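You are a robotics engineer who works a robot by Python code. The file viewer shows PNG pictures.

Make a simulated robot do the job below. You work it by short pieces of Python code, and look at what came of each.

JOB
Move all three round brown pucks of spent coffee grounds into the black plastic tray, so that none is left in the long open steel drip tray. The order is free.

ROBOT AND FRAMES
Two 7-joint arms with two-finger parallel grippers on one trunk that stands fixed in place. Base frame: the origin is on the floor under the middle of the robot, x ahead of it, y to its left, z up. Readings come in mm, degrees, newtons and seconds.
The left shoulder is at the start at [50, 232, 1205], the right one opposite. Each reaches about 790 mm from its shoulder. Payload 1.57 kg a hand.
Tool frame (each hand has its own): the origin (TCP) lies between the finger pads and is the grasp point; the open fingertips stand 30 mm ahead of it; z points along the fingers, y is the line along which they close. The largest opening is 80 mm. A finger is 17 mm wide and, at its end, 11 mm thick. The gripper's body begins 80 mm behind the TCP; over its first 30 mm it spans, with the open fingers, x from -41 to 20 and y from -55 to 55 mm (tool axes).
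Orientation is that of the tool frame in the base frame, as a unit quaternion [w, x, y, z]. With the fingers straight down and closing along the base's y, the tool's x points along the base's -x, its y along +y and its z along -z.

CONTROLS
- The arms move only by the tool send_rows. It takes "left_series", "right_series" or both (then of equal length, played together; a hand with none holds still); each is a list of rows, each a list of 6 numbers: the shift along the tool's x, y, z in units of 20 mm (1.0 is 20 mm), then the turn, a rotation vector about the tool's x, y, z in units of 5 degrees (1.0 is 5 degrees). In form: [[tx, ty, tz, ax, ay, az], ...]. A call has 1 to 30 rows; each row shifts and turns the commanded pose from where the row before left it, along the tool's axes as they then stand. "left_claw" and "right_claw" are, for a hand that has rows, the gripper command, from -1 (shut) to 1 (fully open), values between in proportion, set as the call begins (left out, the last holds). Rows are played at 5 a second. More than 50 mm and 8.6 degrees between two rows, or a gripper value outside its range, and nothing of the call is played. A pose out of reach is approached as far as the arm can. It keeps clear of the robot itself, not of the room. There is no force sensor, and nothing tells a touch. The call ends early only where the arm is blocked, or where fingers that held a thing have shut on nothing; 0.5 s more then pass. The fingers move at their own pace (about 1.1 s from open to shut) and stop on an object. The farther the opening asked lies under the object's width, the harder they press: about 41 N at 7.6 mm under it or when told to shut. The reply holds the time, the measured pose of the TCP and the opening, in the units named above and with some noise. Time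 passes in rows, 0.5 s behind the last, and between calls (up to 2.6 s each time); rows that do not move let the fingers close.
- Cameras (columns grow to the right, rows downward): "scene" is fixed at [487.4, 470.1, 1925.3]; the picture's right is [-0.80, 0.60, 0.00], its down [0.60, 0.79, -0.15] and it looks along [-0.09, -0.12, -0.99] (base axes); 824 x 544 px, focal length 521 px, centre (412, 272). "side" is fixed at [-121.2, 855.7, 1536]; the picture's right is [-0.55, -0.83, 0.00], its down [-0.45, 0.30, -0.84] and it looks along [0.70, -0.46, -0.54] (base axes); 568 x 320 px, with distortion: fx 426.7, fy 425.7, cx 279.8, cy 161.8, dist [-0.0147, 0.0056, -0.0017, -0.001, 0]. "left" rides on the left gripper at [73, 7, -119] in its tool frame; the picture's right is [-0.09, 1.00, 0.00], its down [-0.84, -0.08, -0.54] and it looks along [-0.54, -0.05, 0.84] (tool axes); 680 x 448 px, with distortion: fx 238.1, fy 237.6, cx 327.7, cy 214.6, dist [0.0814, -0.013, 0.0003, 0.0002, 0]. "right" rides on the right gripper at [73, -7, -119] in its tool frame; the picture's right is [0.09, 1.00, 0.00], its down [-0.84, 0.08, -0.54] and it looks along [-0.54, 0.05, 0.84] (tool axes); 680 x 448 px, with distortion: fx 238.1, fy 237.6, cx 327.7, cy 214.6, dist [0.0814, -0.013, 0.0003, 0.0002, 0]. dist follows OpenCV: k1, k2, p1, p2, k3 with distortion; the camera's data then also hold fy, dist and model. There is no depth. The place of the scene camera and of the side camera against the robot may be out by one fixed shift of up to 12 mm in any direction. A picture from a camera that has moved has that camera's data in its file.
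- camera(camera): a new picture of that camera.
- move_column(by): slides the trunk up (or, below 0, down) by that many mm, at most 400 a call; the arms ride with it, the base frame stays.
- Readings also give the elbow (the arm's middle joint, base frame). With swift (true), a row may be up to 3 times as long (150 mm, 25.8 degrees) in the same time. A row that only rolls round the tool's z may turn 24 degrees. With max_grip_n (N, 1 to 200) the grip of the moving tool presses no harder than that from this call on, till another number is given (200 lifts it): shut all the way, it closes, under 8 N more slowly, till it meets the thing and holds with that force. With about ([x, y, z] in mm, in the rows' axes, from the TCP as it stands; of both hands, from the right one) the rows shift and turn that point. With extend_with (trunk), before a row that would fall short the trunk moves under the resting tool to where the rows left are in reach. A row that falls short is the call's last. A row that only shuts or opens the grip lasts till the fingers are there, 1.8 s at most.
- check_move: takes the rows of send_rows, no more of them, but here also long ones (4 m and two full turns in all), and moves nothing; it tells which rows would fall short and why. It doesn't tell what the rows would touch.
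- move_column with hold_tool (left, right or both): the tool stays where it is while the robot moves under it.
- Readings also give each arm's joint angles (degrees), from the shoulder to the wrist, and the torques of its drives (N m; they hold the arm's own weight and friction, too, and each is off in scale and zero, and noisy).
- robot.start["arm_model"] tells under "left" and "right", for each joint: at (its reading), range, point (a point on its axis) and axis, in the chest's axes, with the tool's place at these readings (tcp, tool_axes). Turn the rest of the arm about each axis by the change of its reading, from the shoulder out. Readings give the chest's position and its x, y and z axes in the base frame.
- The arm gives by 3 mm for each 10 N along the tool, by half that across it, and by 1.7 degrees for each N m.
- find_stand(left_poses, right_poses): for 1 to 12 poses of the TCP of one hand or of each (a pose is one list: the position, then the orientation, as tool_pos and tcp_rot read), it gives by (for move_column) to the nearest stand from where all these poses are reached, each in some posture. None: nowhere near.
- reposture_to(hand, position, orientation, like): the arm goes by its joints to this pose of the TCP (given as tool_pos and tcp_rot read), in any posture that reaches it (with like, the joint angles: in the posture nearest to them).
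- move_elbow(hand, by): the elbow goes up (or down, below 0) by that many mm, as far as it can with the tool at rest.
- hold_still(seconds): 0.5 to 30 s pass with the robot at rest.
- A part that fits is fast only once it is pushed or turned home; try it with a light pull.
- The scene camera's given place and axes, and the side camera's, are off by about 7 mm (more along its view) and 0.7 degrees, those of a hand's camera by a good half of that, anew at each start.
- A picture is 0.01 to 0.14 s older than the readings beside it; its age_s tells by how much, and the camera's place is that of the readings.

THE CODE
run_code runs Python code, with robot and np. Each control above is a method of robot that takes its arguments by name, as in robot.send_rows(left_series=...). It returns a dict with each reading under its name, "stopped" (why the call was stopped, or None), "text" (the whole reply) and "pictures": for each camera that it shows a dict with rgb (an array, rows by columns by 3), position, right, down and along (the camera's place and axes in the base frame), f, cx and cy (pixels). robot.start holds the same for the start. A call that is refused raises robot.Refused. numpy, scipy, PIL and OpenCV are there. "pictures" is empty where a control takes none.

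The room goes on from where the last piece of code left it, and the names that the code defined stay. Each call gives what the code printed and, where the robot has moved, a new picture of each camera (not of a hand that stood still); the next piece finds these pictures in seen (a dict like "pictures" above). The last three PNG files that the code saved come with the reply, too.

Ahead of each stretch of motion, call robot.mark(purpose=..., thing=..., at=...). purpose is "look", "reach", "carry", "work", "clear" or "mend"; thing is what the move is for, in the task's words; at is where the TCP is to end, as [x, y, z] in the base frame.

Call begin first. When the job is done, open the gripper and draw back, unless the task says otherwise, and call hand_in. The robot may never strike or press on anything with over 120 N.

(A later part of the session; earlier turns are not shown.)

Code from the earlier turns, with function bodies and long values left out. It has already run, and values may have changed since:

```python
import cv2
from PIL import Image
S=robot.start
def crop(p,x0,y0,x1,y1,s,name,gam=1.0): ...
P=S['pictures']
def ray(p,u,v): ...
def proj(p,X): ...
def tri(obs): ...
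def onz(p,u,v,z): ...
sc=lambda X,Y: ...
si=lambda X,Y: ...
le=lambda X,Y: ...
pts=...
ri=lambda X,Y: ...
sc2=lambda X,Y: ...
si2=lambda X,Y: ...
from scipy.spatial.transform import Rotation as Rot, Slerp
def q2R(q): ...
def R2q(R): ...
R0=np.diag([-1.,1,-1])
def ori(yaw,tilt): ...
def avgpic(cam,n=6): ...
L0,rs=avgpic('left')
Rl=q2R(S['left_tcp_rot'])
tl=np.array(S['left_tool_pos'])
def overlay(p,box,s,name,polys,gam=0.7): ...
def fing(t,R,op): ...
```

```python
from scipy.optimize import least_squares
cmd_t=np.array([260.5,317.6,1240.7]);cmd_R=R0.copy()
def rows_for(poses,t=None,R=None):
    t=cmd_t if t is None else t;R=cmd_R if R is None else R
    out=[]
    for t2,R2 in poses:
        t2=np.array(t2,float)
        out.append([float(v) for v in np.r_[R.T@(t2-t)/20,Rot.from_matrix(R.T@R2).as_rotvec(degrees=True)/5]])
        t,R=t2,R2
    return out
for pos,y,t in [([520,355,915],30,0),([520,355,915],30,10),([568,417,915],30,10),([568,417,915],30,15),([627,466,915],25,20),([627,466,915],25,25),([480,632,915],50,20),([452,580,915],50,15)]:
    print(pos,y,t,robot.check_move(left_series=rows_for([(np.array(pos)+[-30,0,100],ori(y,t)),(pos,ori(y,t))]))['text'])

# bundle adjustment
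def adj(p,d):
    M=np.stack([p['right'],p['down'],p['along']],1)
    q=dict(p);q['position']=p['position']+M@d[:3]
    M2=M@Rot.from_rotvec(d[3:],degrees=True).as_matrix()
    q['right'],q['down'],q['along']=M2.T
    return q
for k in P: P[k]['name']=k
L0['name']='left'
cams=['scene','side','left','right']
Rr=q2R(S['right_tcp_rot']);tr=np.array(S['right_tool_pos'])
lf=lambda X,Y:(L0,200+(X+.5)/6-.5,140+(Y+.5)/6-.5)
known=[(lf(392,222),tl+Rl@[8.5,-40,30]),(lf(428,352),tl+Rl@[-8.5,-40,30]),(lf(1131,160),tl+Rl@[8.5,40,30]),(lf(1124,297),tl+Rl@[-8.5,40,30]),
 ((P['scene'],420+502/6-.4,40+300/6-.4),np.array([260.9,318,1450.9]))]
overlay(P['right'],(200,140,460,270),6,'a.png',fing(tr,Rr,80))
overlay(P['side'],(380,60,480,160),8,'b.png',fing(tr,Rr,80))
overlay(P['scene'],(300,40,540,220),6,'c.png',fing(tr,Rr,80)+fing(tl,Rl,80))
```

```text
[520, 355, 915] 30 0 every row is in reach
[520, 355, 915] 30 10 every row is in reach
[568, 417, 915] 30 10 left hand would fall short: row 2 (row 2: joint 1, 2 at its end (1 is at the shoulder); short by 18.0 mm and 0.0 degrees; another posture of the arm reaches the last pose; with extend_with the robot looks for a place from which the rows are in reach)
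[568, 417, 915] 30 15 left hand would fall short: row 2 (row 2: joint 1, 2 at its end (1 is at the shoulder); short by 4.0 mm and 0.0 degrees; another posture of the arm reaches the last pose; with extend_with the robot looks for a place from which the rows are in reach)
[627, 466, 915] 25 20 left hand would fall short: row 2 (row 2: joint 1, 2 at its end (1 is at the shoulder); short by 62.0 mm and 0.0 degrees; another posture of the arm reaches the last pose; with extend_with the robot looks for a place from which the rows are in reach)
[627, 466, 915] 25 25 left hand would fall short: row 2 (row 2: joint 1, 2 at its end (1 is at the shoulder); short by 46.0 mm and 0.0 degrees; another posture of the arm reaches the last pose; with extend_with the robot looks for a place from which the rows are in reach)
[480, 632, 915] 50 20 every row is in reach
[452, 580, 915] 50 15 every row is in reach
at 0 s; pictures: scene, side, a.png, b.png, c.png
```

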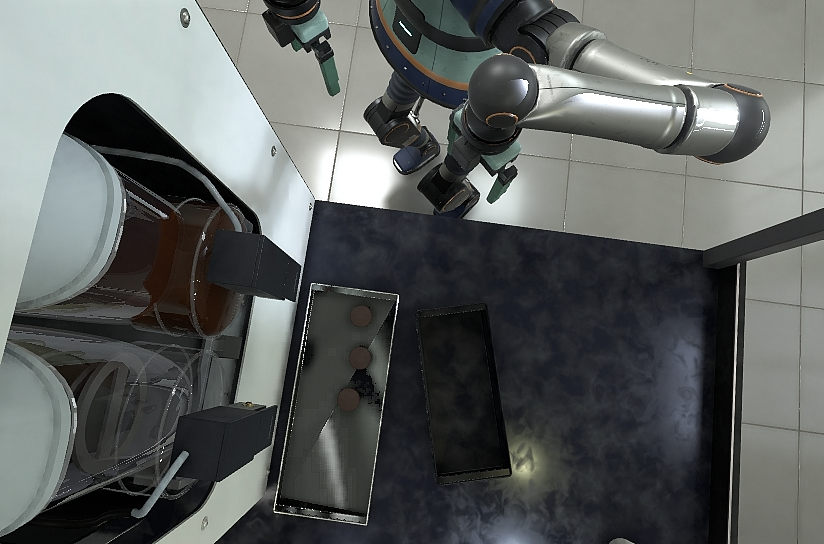

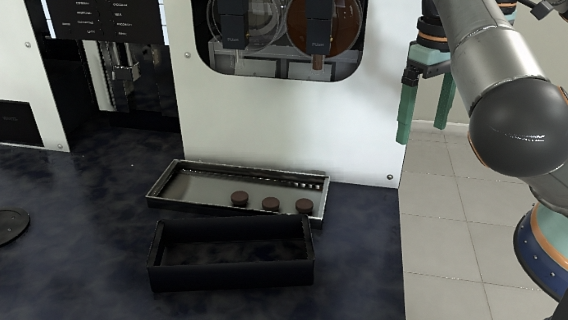

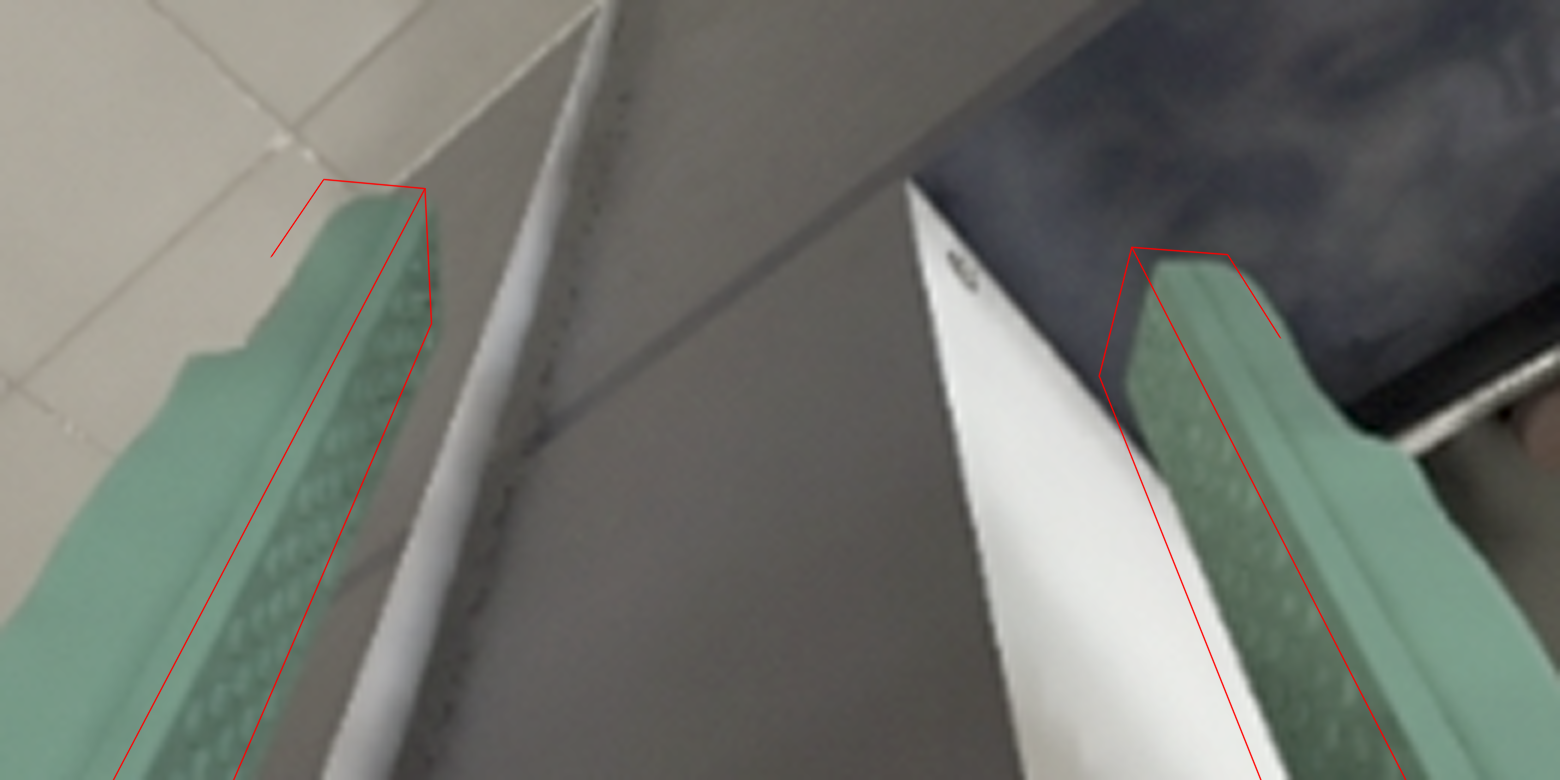

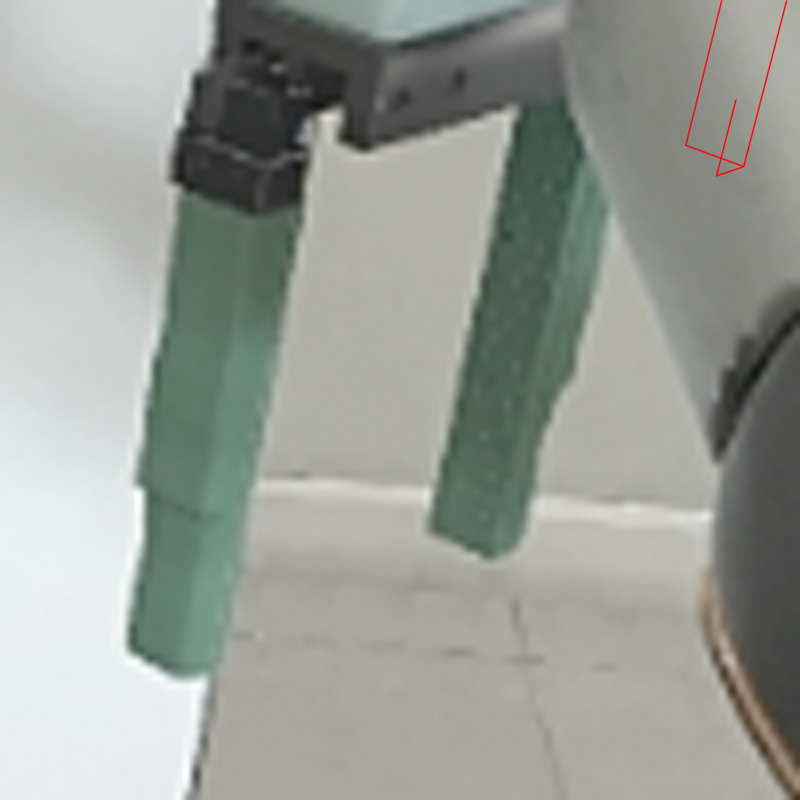

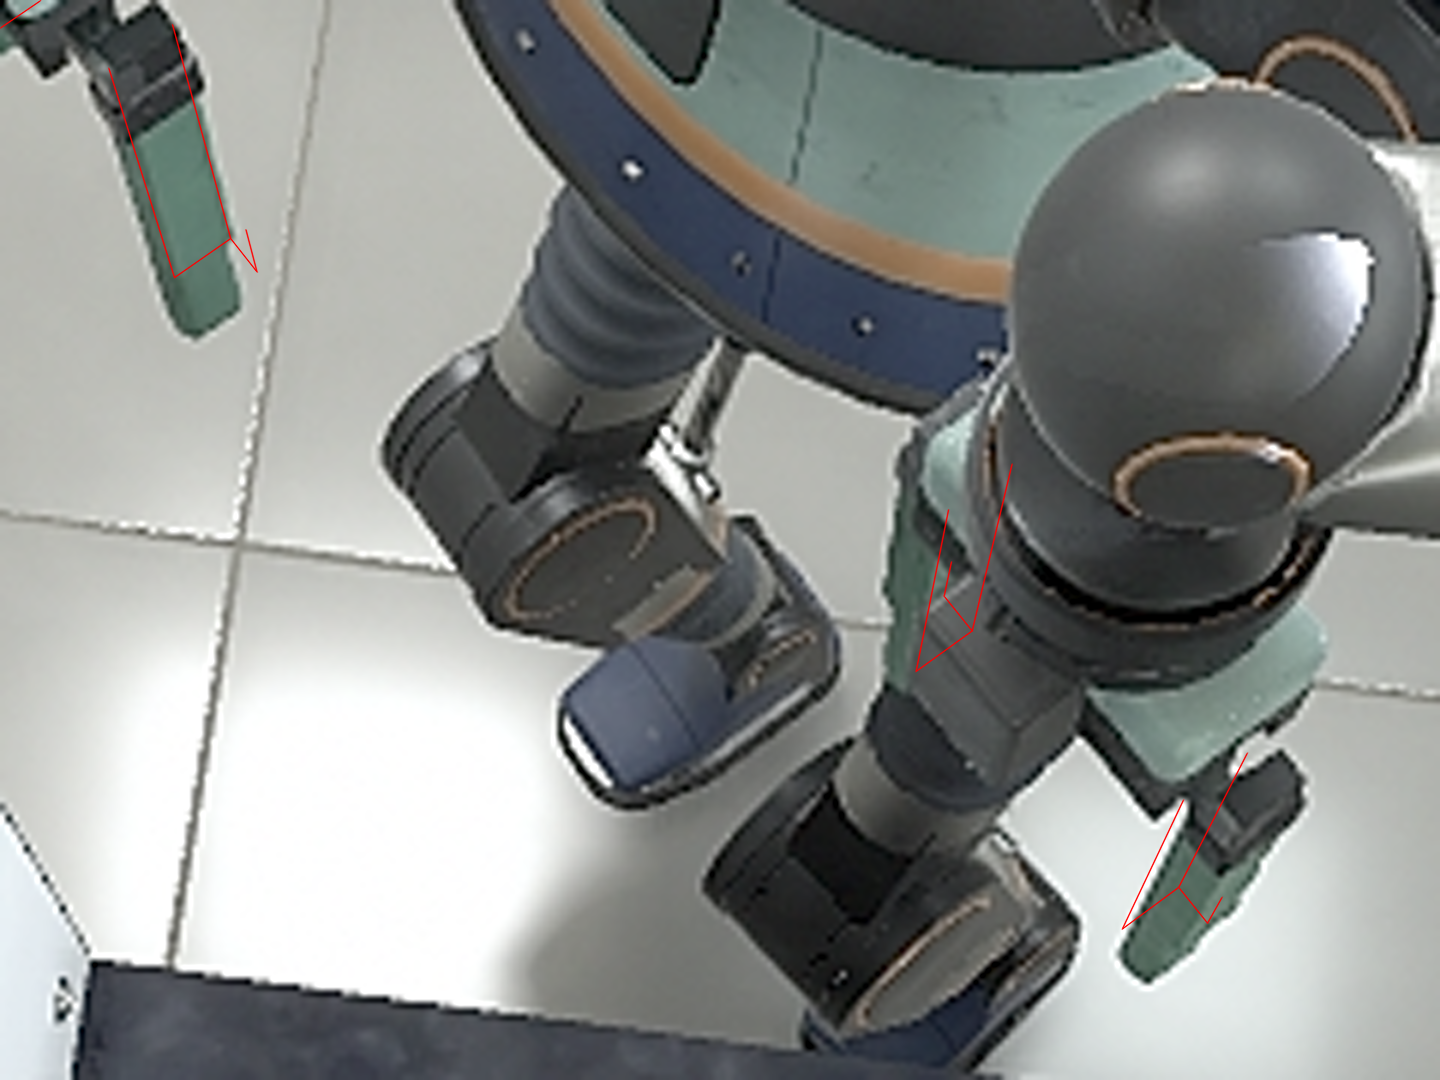

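```python
rf=lambda X,Y:(P['right'],200+(X+.5)/6-.5,140+(Y+.5)/6-.5)
sf=lambda X,Y:(P['side'],380+(X+.5)/8-.5,60+(Y+.5)/8-.5)
cf=lambda X,Y:(P['scene'],300+(X+.5)/6-.5,40+(Y+.5)/6-.5)
known+=[(rf(434,197),tr+Rr@[8.5,-40,30]),(rf(440,335),tr+Rr@[-8.5,-40,30]),(rf(1157,259),tr+Rr@[8.5,40,30]),(rf(1124,390),tr+Rr@[-8.5,40,30]),
 (sf(427,533),tl+Rl@[-8.5,-40,30]),(sf(495,562),tl+Rl@[8.5,-40,30]),(cf(219,323),tr+Rr@[0,51,30]),(cf(1118,960),tl+Rl@[-8.5,40,30])]
pts['b_nl_b']=pts['b_nl_b']
def BA(pts,known,verbose=True):
    keys=list(pts);X0=np.array([tri(pts[k])[0] for k in keys])
    sig={'scene':[8,8,10,.6,.6,.6],'side':[8,8,10,.6,.6,.6],'left':[2.5,2.5,4,.35,.35,.35],'right':[2.5,2.5,4,.35,.35,.35]}
    def res(x):
        D={c:x[6*i:6*i+6] for i,c in enumerate(cams)};X=x[24:].reshape(-1,3)
        r=[D[c]/sig[c] for c in cams];cache={}
        def A(p):
            if id(p) not in cache: cache[id(p)]=adj(p,D[p['name']])
            return cache[id(p)]
        for k,Xk in zip(keys,X):
            for p,u,v in pts[k]: r.append((proj(A(p),Xk)[0]-[u,v])/.6)
        for (p,u,v),Xk in known: r.append((proj(A(p),Xk)[0]-[u,v])/.8)
        return np.concatenate(r)
    s=least_squares(res,np.r_[np.zeros(24),X0.ravel()],loss='soft_l1',f_scale=2,x_scale='jac')
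    D={c:s.x[6*i:6*i+6] for i,c in enumerate(cams)};X=dict(zip(keys,s.x[24:].reshape(-1,3)))
    sd=np.sqrt(np.diag(np.linalg.inv(s.jac.T@s.jac)))[24:].reshape(-1,3)
    if verbose:
        for c in cams: print(c,D[c].round(2))
        for k,e in zip(keys,sd): print(k,X[k].round(1),e.round(1),[round(float(np.linalg.norm(proj(adj(p,D[p['name']]),X[k])[0]-[u,v])),1) for p,u,v in pts[k]])
        print('known',[round(float(np.linalg.norm(proj(adj(p,D[p['name']]),Xk)[0]-[u,v])),1) for (p,u,v),Xk in known])
    return D,X
D,X=BA(pts,known)
AM=S['arm_model']['left']
def fk(q,chest=np.array([0.5,0.2,1205.4])):
    R=np.eye(3);t=np.zeros(3);J=[]
    for i in range(7):
        a=np.array(AM['axis'][i]);a=a/np.linalg.norm(a);p=np.array(AM['point'][i])
        J.append(R@p+t+chest)
        Ri=Rot.from_rotvec(a*np.radians(q[i]-AM['at'][i])).as_matrix()
        t=t+R@(p-Ri@p);R=R@Ri
    return R@np.array(AM['tcp'])+t+chest,R@np.array(AM['tool_axes']).T,np.array(J)
rng=np.array(AM['range'])
def ik(t,R,ez,q0,chest=np.array([0.5,0.2,1205.4])):
    def r(q):
        a,b,J=fk(q,chest);return np.r_[a-t,Rot.from_matrix(b.T@R).as_rotvec()*200,(J[3][2]-ez)*.02]
    s=least_squares(r,q0,bounds=(rng[:,0],rng[:,1]));return s.x,np.linalg.norm(s.fun[:6])
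qs=np.array(S['left_joint angles'])
for ez in [1150,1200,1250,1300]:
    q,e=ik(np.array([480,350,1030.]),ori(35,10),ez,[70,60,40,70,-30,70,-100])
    print(ez,q.round(0),round(e,1))
    print('  ',[fk(qs+(q-qs)*s)[0].round(0).tolist() for s in np.linspace(0,1,7)])
    print('  ',[fk(qs+(q-qs)*s)[2][3].round(0).tolist() for s in np.linspace(0,1,7)])
for pos,y,t in [([568,417,915],30,10),([568,417,915],30,15),([620,466,920],25,20),([620,466,920],25,25)]:
    q,e=ik(np.array(pos,float),ori(y,t),1200,[70,60,40,70,-30,70,-100]);print(pos,t,q.round(),round(e,1))
```

```text
scene [-3.7  -2.2   1.78  0.37  0.36  0.22]
side [  5.97 -10.95   8.5    0.55   0.24  -0.03]
left [-1.68  1.96  3.79 -0.29 -0.1  -0.19]
right [-1.42 -1.77  3.57 -0.02 -0.18  0.14]
p1 [517.6 349.6 917.4] [1.7 1.4 2.6] [0.2, 0.3, 0.9, 0.5]
p2 [566.  412.6 917.4] [1.9 1.6 2.7] [0.2, 0.2, 0.3, 0.3]
p3 [628.9 462.  917.5] [2.2 1.8 2.9] [0.5, 0.3, 0.2, 0.2]
st_nl [436.1 363.3 933.8] [1.4 1.3 2.2] [0.2, 0.4, 0.2, 0.3]
st_nr [555.2 244.5 934.7] [1.9 1.6 3.1] [0.1, 0.2, 0.1]
st_fl [730.3 657.8 933.3] [2.8 2.5 3.4] [0.4, 0.1, 0.4]
st_fr [848.4 538.4 933.3] [3.4 2.4 4.3] [0.1, 0.2]
b_nl [319.2 476.3 972.4] [1.3 1.6 2. ] [0.4, 0.4, 0.4]
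b_nr [429.5 410.4 972.4] [1.4 1.4 2.1] [0.1, 0.2, 0.3]
b_fl [472.  738.1 970.1] [2.1 2.6 2.6] [0.5, 0.4, 0.2]
b_fr [584.3 673.7 968.1] [2.3 2.4 2.8] [0.8, 0.8, 0.6, 0.2]
corner [451.2 101.7 903. ] [1.6 1.4 3. ] [0.6, 0.6, 0.1]
tap1_bl [ 563.4  323.8 1261.9] [1.7 1.3 1.9] [0.4, 0.6]
tap1_br [ 531.3  291.1 1262.7] [1.6 1.2 1.9] [0.1, 0.1]
tap2_br [ 655.9  415.7 1263.1] [2.1 1.5 2.2] [0.1, 0.1]
screw [468.2 118.5 935.3] [1.7 2.  3.5] [0.3, 0.3]
st_nl_b [436.8 361.7 903. ] [1.7 1.6 2.5] [0.1, 0.0]
b_nl_b [319.2 476.3 904.3] [1.5 1.7 2.4] [0.3, 0.6, 0.9]
known [0.8, 0.4, 0.2, 0.8, 0.1, 0.3, 0.2, 0.4, 0.4, 0.3, 0.2, 0.4, 0.7]
1150 [  68.   57.  -54.   97. -110.  105. -113.] 0.0
   [[261.0, 318.0, 1241.0], [287.0, 374.0, 1217.0], [315.0, 412.0, 1176.0], [349.0, 426.0, 1126.0], [390.0, 416.0, 1080.0], [434.0, 388.0, 1045.0], [480.0, 350.0, 1030.0]]
   [[41.0, 480.0, 1366.0], [33.0, 507.0, 1313.0], [44.0, 523.0, 1258.0], [72.0, 527.0, 1210.0], [114.0, 519.0, 1173.0], [165.0, 499.0, 1152.0], [217.0, 470.0, 1150.0]]
1200 [  87.   61.  -80.   97. -100.   94. -110.] 0.0
   [[261.0, 318.0, 1241.0], [286.0, 372.0, 1215.0], [315.0, 406.0, 1170.0], [351.0, 413.0, 1119.0], [393.0, 397.0, 1073.0], [436.0, 371.0, 1042.0], [480.0, 350.0, 1030.0]]
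   [[41.0, 480.0, 1366.0], [27.0, 506.0, 1313.0], [36.0, 522.0, 1260.0], [65.0, 527.0, 1216.0], [110.0, 521.0, 1189.0], [161.0, 505.0, 1183.0], [210.0, 480.0, 1200.0]]
1250 [ 108.   60. -108.   97.  -91.   83. -109.] 0.0
   [[261.0, 318.0, 1241.0], [286.0, 371.0, 1211.0], [317.0, 396.0, 1162.0], [357.0, 390.0, 1108.0], [401.0, 364.0, 1063.0], [441.0, 343.0, 1035.0], [480.0, 350.0, 1030.0]]
   [[41.0, 480.0, 1366.0], [22.0, 507.0, 1310.0], [31.0, 523.0, 1254.0], [67.0, 527.0, 1214.0], [117.0, 520.0, 1197.0], [168.0, 503.0, 1210.0], [207.0, 479.0, 1250.0]]
1300 [ 125.   55. -133.   97.  -81.   72. -109.] 0.0
   [[261.0, 318.0, 1241.0], [287.0, 366.0, 1205.0], [324.0, 378.0, 1151.0], [369.0, 353.0, 1097.0], [410.0, 315.0, 1054.0], [446.0, 304.0, 1026.0], [480.0, 350.0, 1030.0]]
   [[41.0, 480.0, 1366.0], [19.0, 509.0, 1303.0], [35.0, 525.0, 1244.0], [80.0, 526.0, 1206.0], [137.0, 515.0, 1204.0], [185.0, 493.0, 1239.0], [206.0, 464.0, 1300.0]]
[568, 417, 915] 10 [  90.   47. -110.   61.  -87.   66. -136.] 0.0
[568, 417, 915] 15 [  90.   50. -109.   68.  -95.   63. -129.] 0.0
[620, 466, 920] 20 [  91.   42. -118.   45.  -80.   54. -151.] 0.0
[620, 466, 920] 25 [  91.   46. -116.   54.  -90.   50. -142.] 0.0
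at 0 s; pictures: none, as the robot has not moved
```

```python
ht=np.array([478,340,1050.]);hR=ori(38,8)
q,e=ik(ht,hR,1200,[70,60,-40,70,-30,70,-100]);print(q.round(),e)
print([fk(qs+(q-qs)*s)[0].round(0).tolist() for s in np.linspace(0,1,9)])
robot.mark(purpose="reach",thing="nearest coffee puck in the steel drip tray",at=[514,347,937])
r=robot.reposture_to(hand='left',position=ht.tolist(),orientation=[float(v) for v in R2q(hR)],like=[float(v) for v in q])
print(r['text'])
L1,_=avgpic('left',4);L1['name']='left'
def circ(c,rad,n=48): 
    a=np.linspace(0,2*np.pi,n);return np.array(c)+np.stack([rad*np.cos(a),rad*np.sin(a),0*a],1)
overlay(adj(L1,D['left']),(160,100,520,340),4,'a.png',[circ(X[k],20.5) for k in['p1','p2','p3']]+[np.array([X[k] for k in['st_nl','st_nr','st_fr','st_fl','st_nl']])])
```

```text
[  86.   59.  -75.   96.  -98.  100. -106.] 2.5803414840484094e-13
[[261.0, 318.0, 1241.0], [278.0, 360.0, 1225.0], [297.0, 392.0, 1198.0], [320.0, 409.0, 1163.0], [348.0, 411.0, 1127.0], [379.0, 400.0, 1094.0], [412.0, 380.0, 1069.0], [445.0, 358.0, 1053.0], [478.0, 340.0, 1050.0]]
t: 3.4
left_tool_pos: [479.0, 340.8, 1050.1]
left_tcp_rot: [0.066, -0.325, 0.943, 0.023]
left_opening: 80.1
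left_joint angles: [83.7, 58.4, -72.3, 96.0, -99.9, 100.4, -106.7]
left_joint torques: [9.98, 0.48, 4.82, 0.59, -0.09, 0.09, 0.14]
left_elbow: [220.3, 472.7, 1195.9]
right_tool_pos: [343.9, 47.1, 1238.7]
right_tcp_rot: [0.0, -0.001, 1.0, 0.0]
right_opening: 80.0
right_joint angles: [117.2, 1.2, -74.7, 79.6, -64.6, 108.8, -93.5]
right_joint torques: [12.17, 3.6, 3.84, -3.24, 0.15, 0.04, 0.01]
right_elbow: [310.7, -220.0, 1348.3]
trunk travel left (down, up): [-374.0, 69.0]
chest position: [0.9, 1.1, 1208.8]
chest axes: [[1.0, 0.0, 0.0001], [0.0, 1.0, 0.0], [-0.0001, 0.0, 1.0]]
at 3 s; pictures: scene, left, side, a.png
```

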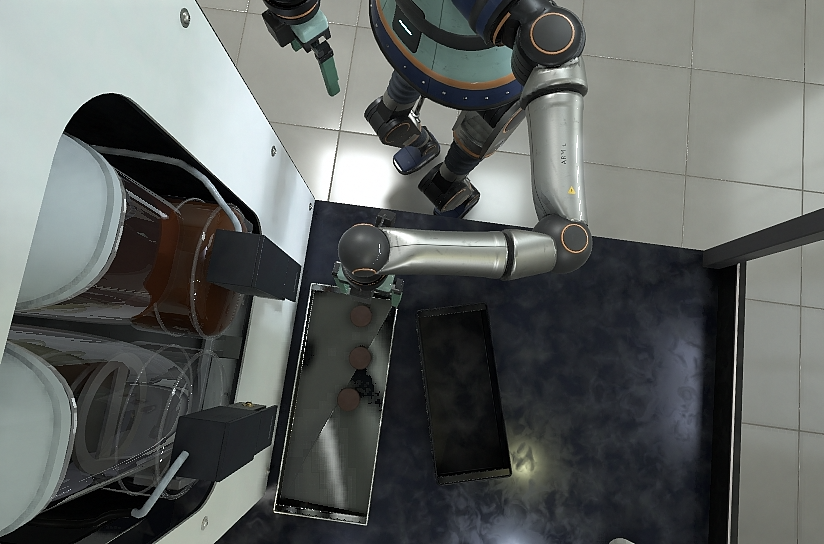

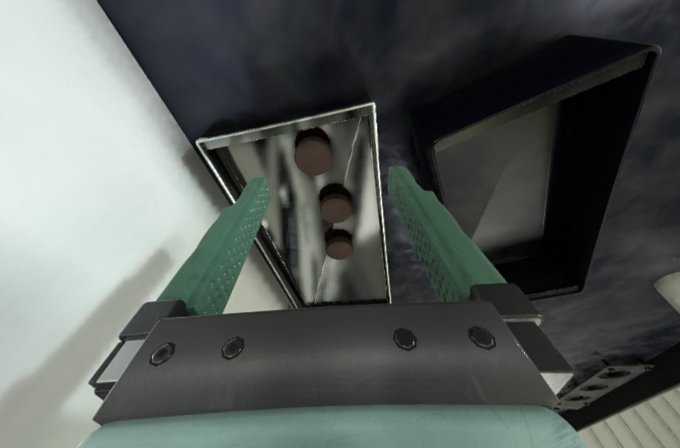

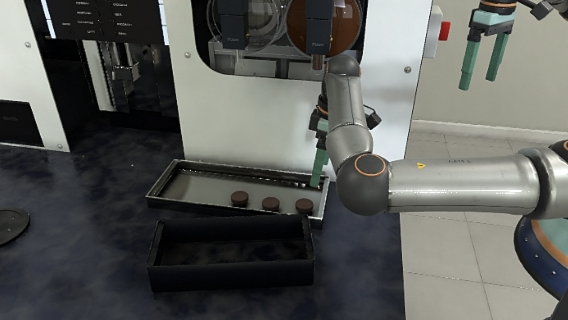

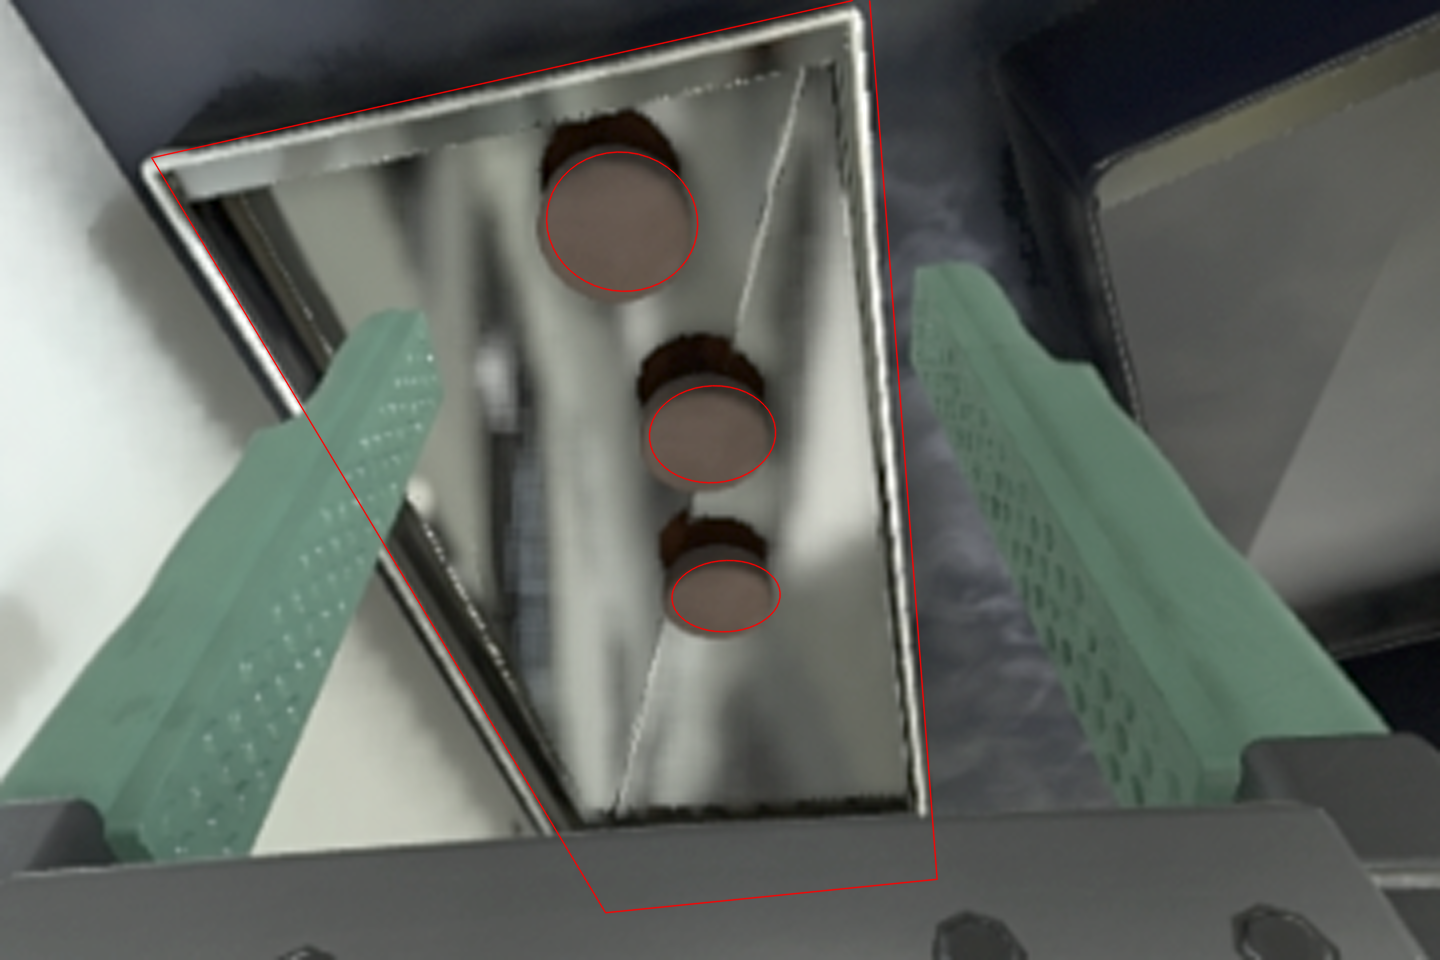

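```python
l1=lambda X,Y:(L1,160+(X+.5)/4-.5,100+(Y+.5)/4-.5)
pts['p1'].append(l1(616,229));pts['p2'].append(l1(707,442));pts['p3'].append(l1(719,602))
pts['st_nl'].append(l1(857,12));pts['st_nr'].append(l1(145,166))
t1=np.array(r['left_tool_pos']);R1=q2R(r['left_tcp_rot'])
print('cam in tool',R1.T@(L1['position']-t1),R1.T@L1['right'],R1.T@L1['down'],R1.T@L1['along'])
D,X=BA(pts,known)
overlay(adj(L1,D['left']),(270,110,390,270),8,'a.png',[circ(X[k],21) for k in['p1','p2','p3']]+[circ(X[k]-[0,0,12],21)[22:38] for k in['p1','p2','p3']],0.6)
SD,_=avgpic('side',6);SD['name']='side'
overlay(adj(SD,D['side']),(220,140,340,230),12,'b.png',[circ(X[k],21) for k in['p1','p3']]+[circ(X[k]-[0,0,12],21)[10:30] for k in['p1','p3']]+fing(t1,R1,80),0.7)
overlay(adj(L1,D['left']),(390,20,680,320),4,'c.png',[np.array([X[k] for k in['b_nl','b_nr','b_fr','b_fl','b_nl']])],0.5)
```

```text
cam in tool [  73.66097219    7.49240497 -118.93138796] [-9.21769181e-02  9.95778809e-01 -5.74560769e-04] [-0.83660973 -0.07768304 -0.54226306] [-0.53993989 -0.04951926  0.84018673]
scene [-3.35 -3.96 -1.12  0.15  0.24  0.4 ]
side [ 4.67 -9.6   6.31  0.73  0.22  0.22]
left [-1.71  1.05  3.46 -0.62 -0.08 -0.03]
right [-1.19 -2.62  3.45 -0.33 -0.28  0.27]
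p1 [520.3 349.7 917.1] [1.1 0.8 2.2] [0.2, 0.4, 0.8, 0.7, 0.3]
p2 [569.4 413.  917.9] [1.3 1.1 2.1] [0.2, 0.2, 0.2, 0.4, 0.2]
p3 [632.8 462.1 918.4] [1.5 1.3 2.2] [0.5, 0.4, 0.2, 0.4, 0.3]
st_nl [439.6 363.8 933.3] [0.7 0.8 1.9] [0.6, 0.6, 0.2, 0.2, 0.6]
st_nr [557.9 244.1 934.9] [1.6 0.8 2.6] [0.1, 0.2, 0.1, 0.0]
st_fl [734.9 658.5 934.5] [2.2 2.  2.7] [0.4, 0.1, 0.4]
st_fr [852.9 538.4 935.2] [2.9 1.8 3.7] [0.1, 0.1]
b_nl [321.7 477.2 971.7] [0.8 1.3 1.8] [0.3, 0.4, 0.4]
b_nr [432.2 410.9 972.3] [0.9 1.1 1.8] [0.1, 0.2, 0.3]
b_fl [475.6 739.8 970.5] [1.5 2.2 2.2] [0.5, 0.4, 0.1]
b_fr [588.3 674.8 968.7] [1.6 2.  2.3] [0.7, 0.8, 0.4, 0.2]
corner [453.4 101.5 902.7] [1.4 1.1 2.8] [0.6, 0.7, 0.1]
tap1_bl [ 564.9  323.3 1263.4] [1.6 1.1 1.7] [0.3, 0.6]
tap1_br [ 532.6  290.7 1264. ] [1.5 1.1 1.7] [0.1, 0.2]
tap2_br [ 658.   415.3 1265.2] [2.  1.3 1.8] [0.1, 0.1]
screw [470.3 118.2 935. ] [1.5 1.7 3.2] [0.2, 0.3]
st_nl_b [439.6 362.1 902.7] [1.3 1.3 2.2] [0.0, 0.0]
b_nl_b [322.  477.3 903.2] [0.9 1.4 2.1] [0.3, 0.5, 0.8]
known [0.6, 0.5, 0.5, 0.8, 0.4, 0.5, 0.3, 0.6, 0.6, 0.4, 0.1, 0.7, 1.4]
at 3 s; pictures: a.png, b.png, c.png
```

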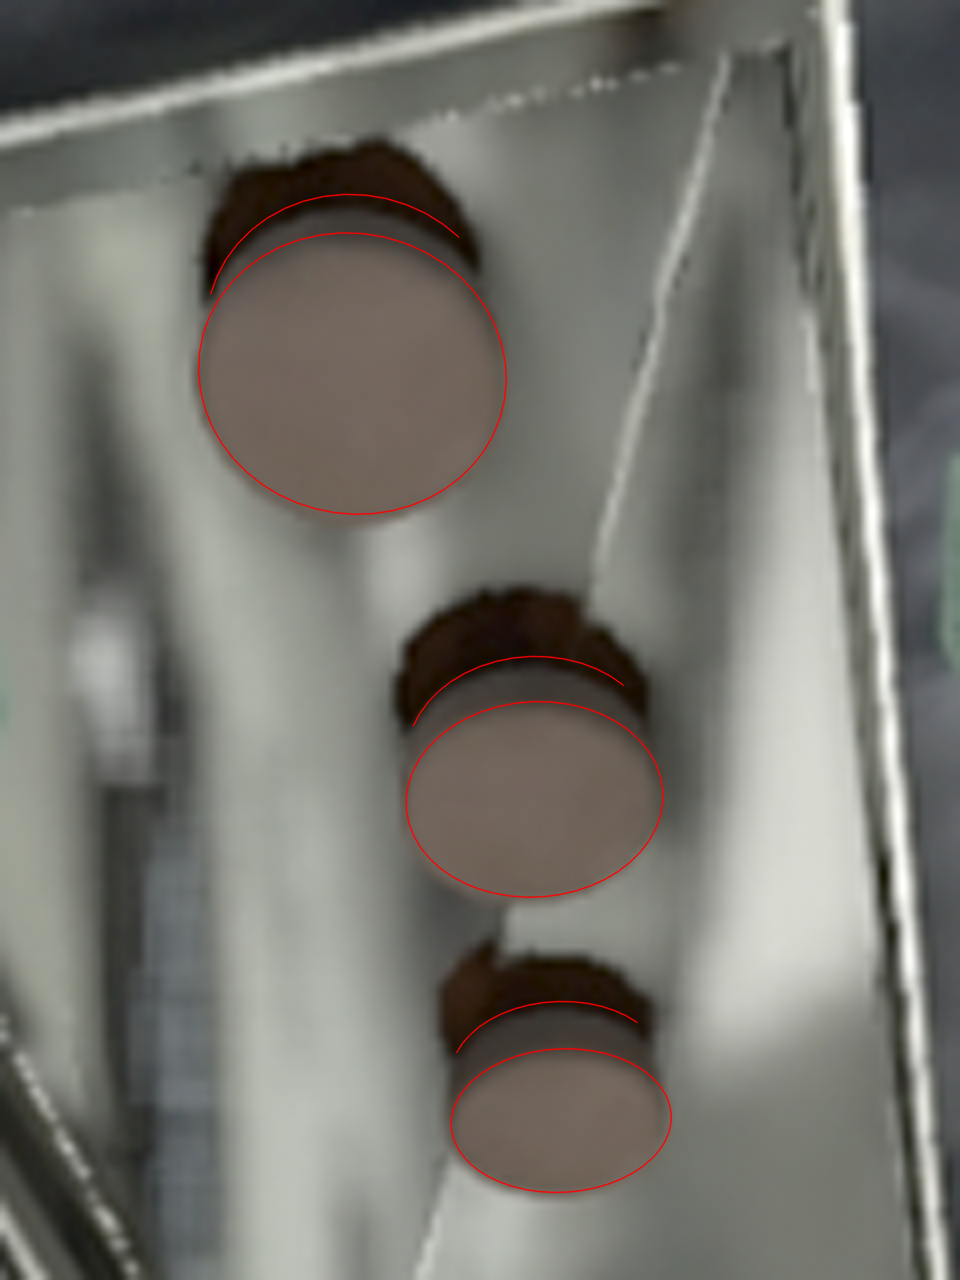

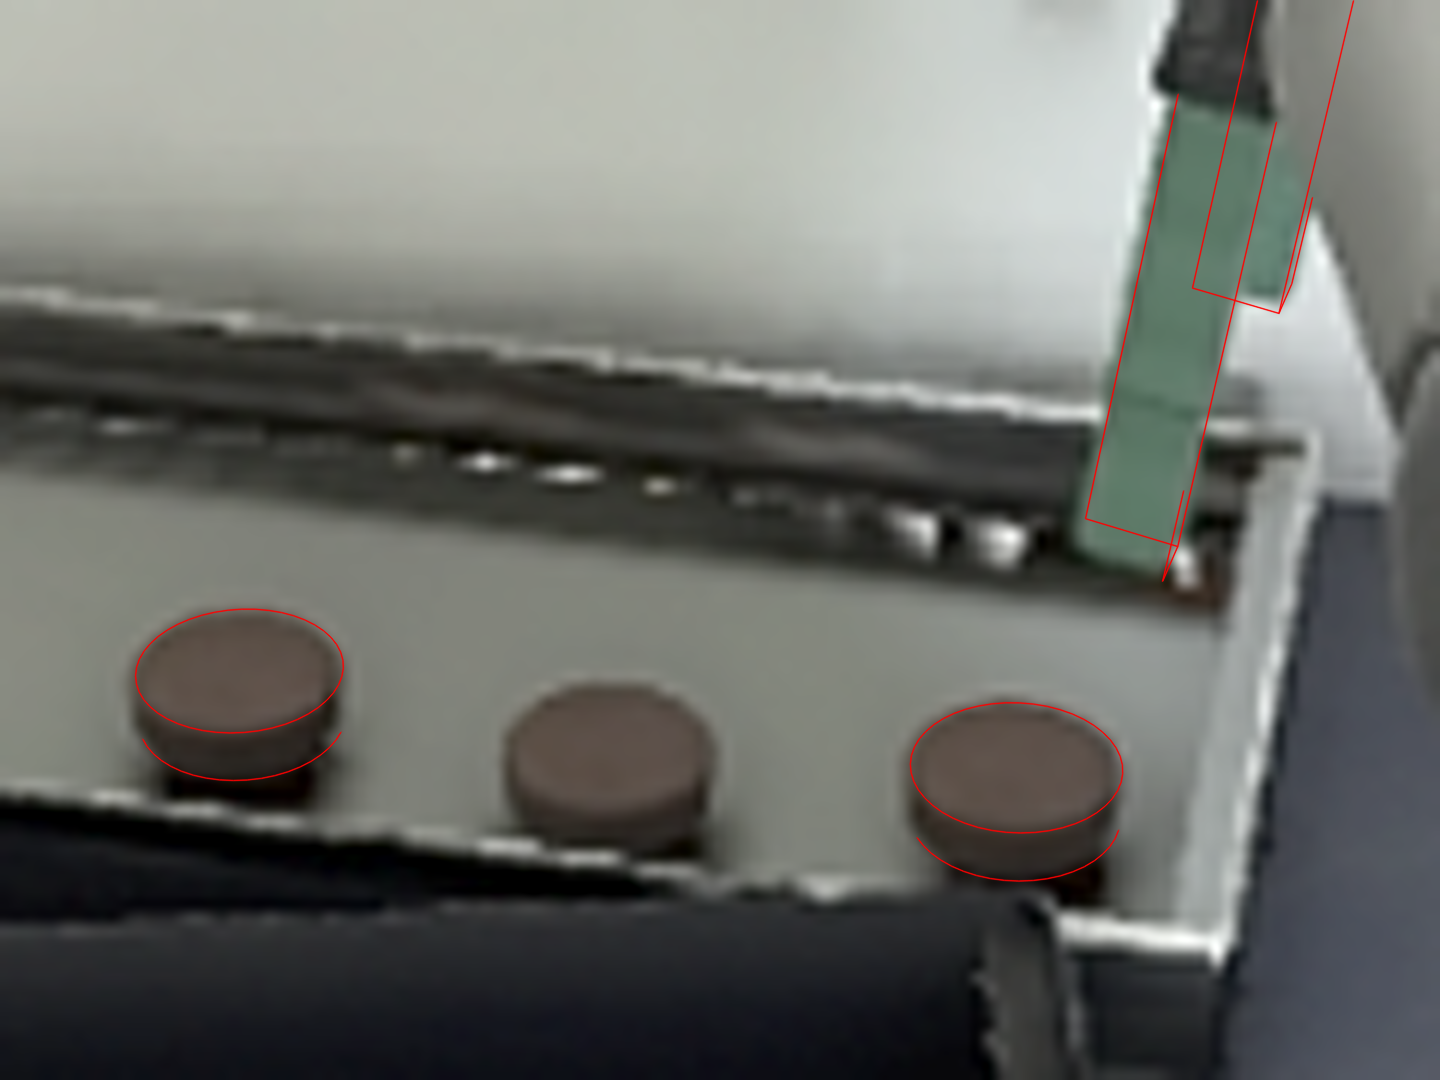

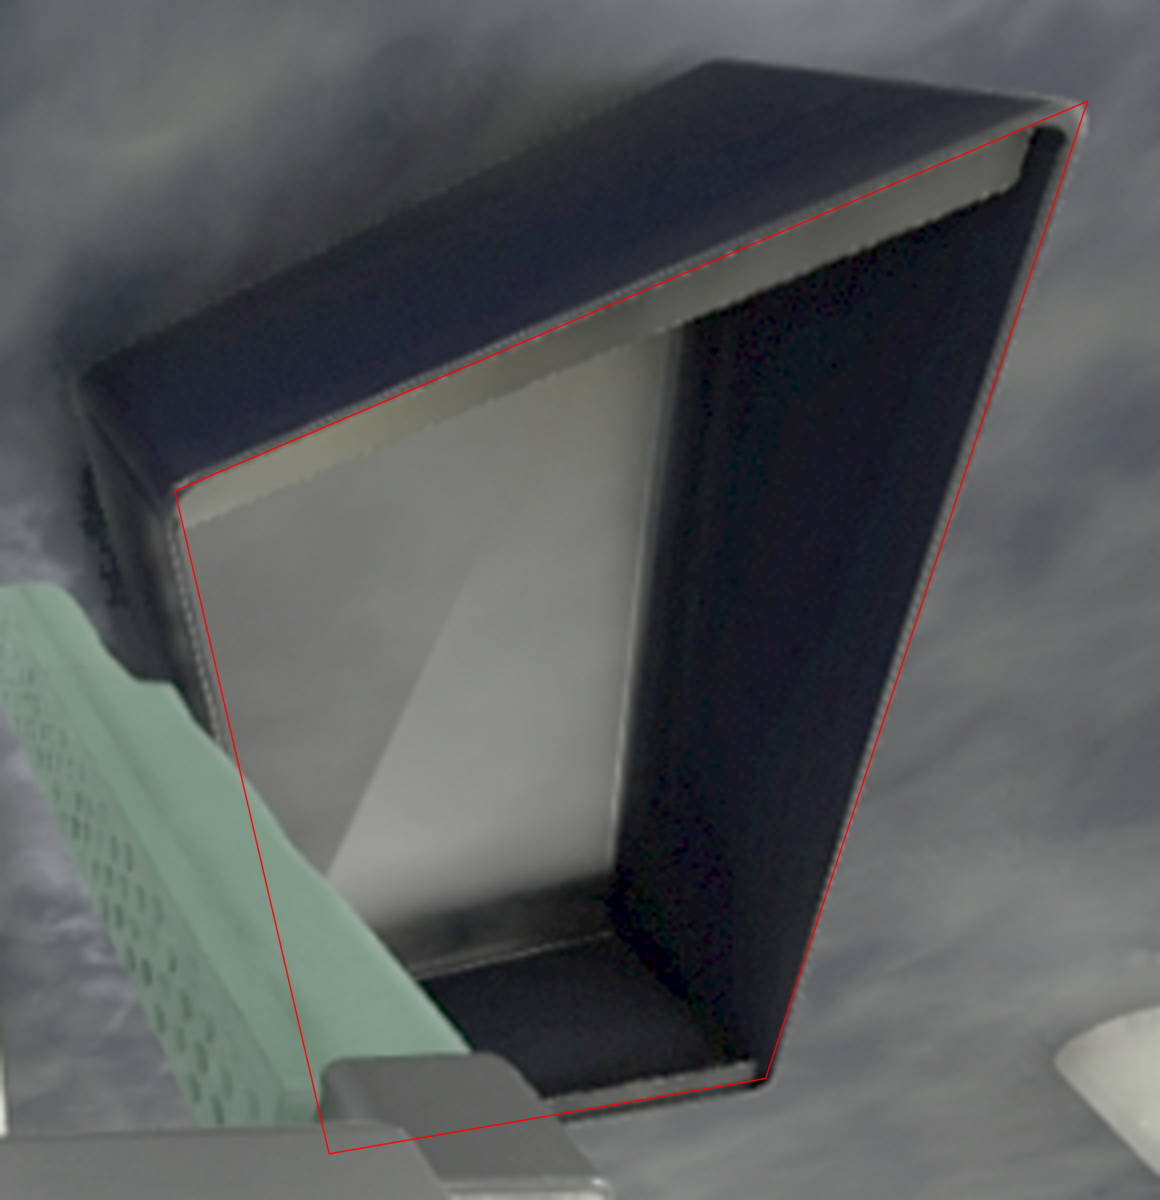

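```python
A=lambda o:(adj(o[0],D[o[0]['name']]),o[1],o[2])
print('black floor corner',tri([A(o) for o in [(L1,390+612.5/4-.5,20+932.5/4-.5),le(1003,348),ri(1002,414),sc(1012,820)]]),tri([A(o) for o in [le(820,508),ri(728,560)]]))
from scipy.special import comb
from scipy.interpolate import BSpline
def path(ctrl,R2,n,t=None,R=None,rs=(0,.85)):
    t=cmd_t if t is None else t;R=cmd_R if R is None else R
    C=np.array([t]+list(ctrl),float);k=min(2,len(C)-1);m=len(C)
    kn=np.r_[[0]*k,np.linspace(0,1,m-k+1),[1]*k]
    pp=BSpline(kn,C,k)(np.linspace(0,1,600))
    L=np.r_[0,np.cumsum(np.linalg.norm(np.diff(pp,axis=0),axis=1))]
    sl=Slerp([0,1],Rot.from_matrix([R,R2]));out=[]
    for i in range(1,n+1):
        s=(1-np.cos(np.pi*i/n))/2
        f=np.clip((s-rs[0])/(rs[1]-rs[0]),0,1)
        out.append((np.array([np.interp(s*L[-1],L,pp[:,j]) for j in range(3)]),sl(f).as_matrix()))
    return out
def go(poses,op=None,**kw):
    global cmd_t,cmd_R
    rows=rows_for(poses)
    c=robot.check_move(left_series=rows)['text']
    assert 'every row' in c,c
    if op is not None: kw['left_claw']=op/40-1
    r=robot.send_rows(left_series=rows,**kw)
    cmd_t,cmd_R=np.array(poses[-1][0],float),poses[-1][1]
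    print('t',r['t'],'stopped',r['stopped'],'pos',r['left_tool_pos'],'cmd',cmd_t.round(1),'rot err',Rot.from_matrix(cmd_R.T@q2R(r['left_tcp_rot'])).as_rotvec(degrees=True).round(2),'open',r['left_opening'],'\n  q',r['left_joint angles'],'tq',r['left_joint torques'],'elbow',r['left_elbow'])
    return r
cmd_t,cmd_R=ht.copy(),hR.copy()
def tcp_for(xy,ztip,R): return np.array([xy[0],xy[1],ztip])-R@[0,0,30]
G1R=ori(40,5);G1=tcp_for(X['p1'],908.7,G1R)
robot.mark(purpose="reach",thing="nearest coffee puck in the steel drip tray",at=G1.round().tolist())
r=go(path([G1+[-3,-2,60],G1],G1R,9,rs=(0,.6)),op=62)
L2,_=avgpic('left',4);L2['name']='left';t2=np.array(r['left_tool_pos']);R2=q2R(r['left_tcp_rot'])
overlay(adj(L2,D['left']),(230,110,450,330),5,'a.png',[circ(X[k],21) for k in['p1','p2','p3']]+fing(t2,R2,r['left_opening']),0.6)
SD2,_=avgpic('side',6);SD2['name']='side'
overlay(adj(SD2,D['side']),(240,140,360,230),12,'b.png',[circ(X[k],21) for k in['p1']]+fing(t2,R2,r['left_opening']),0.7)
```

```text
black floor corner (array([477.2, 732.5, 910.1]), [1.1, 2.1, 2.1, 1.4]) (array([574.5, 670.8, 912.5]), [2.2, 2.2])
t 5.4 stopped None pos [516.7, 347.3, 947.9] cmd [518.3 348.  938.6] rot err [ 0.73 -0.35  0.16] open 61.5 
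  q [73.9, 51.8, -75.8, 80.6, -104.5, 87.1, -112.4] tq [4.21, -0.1, 1.0, 1.12, -0.17, -0.58, 0.24] elbow [240.8, 454.2, 1158.7]
at 5 s; pictures: scene, left, side, a.png, b.png
```

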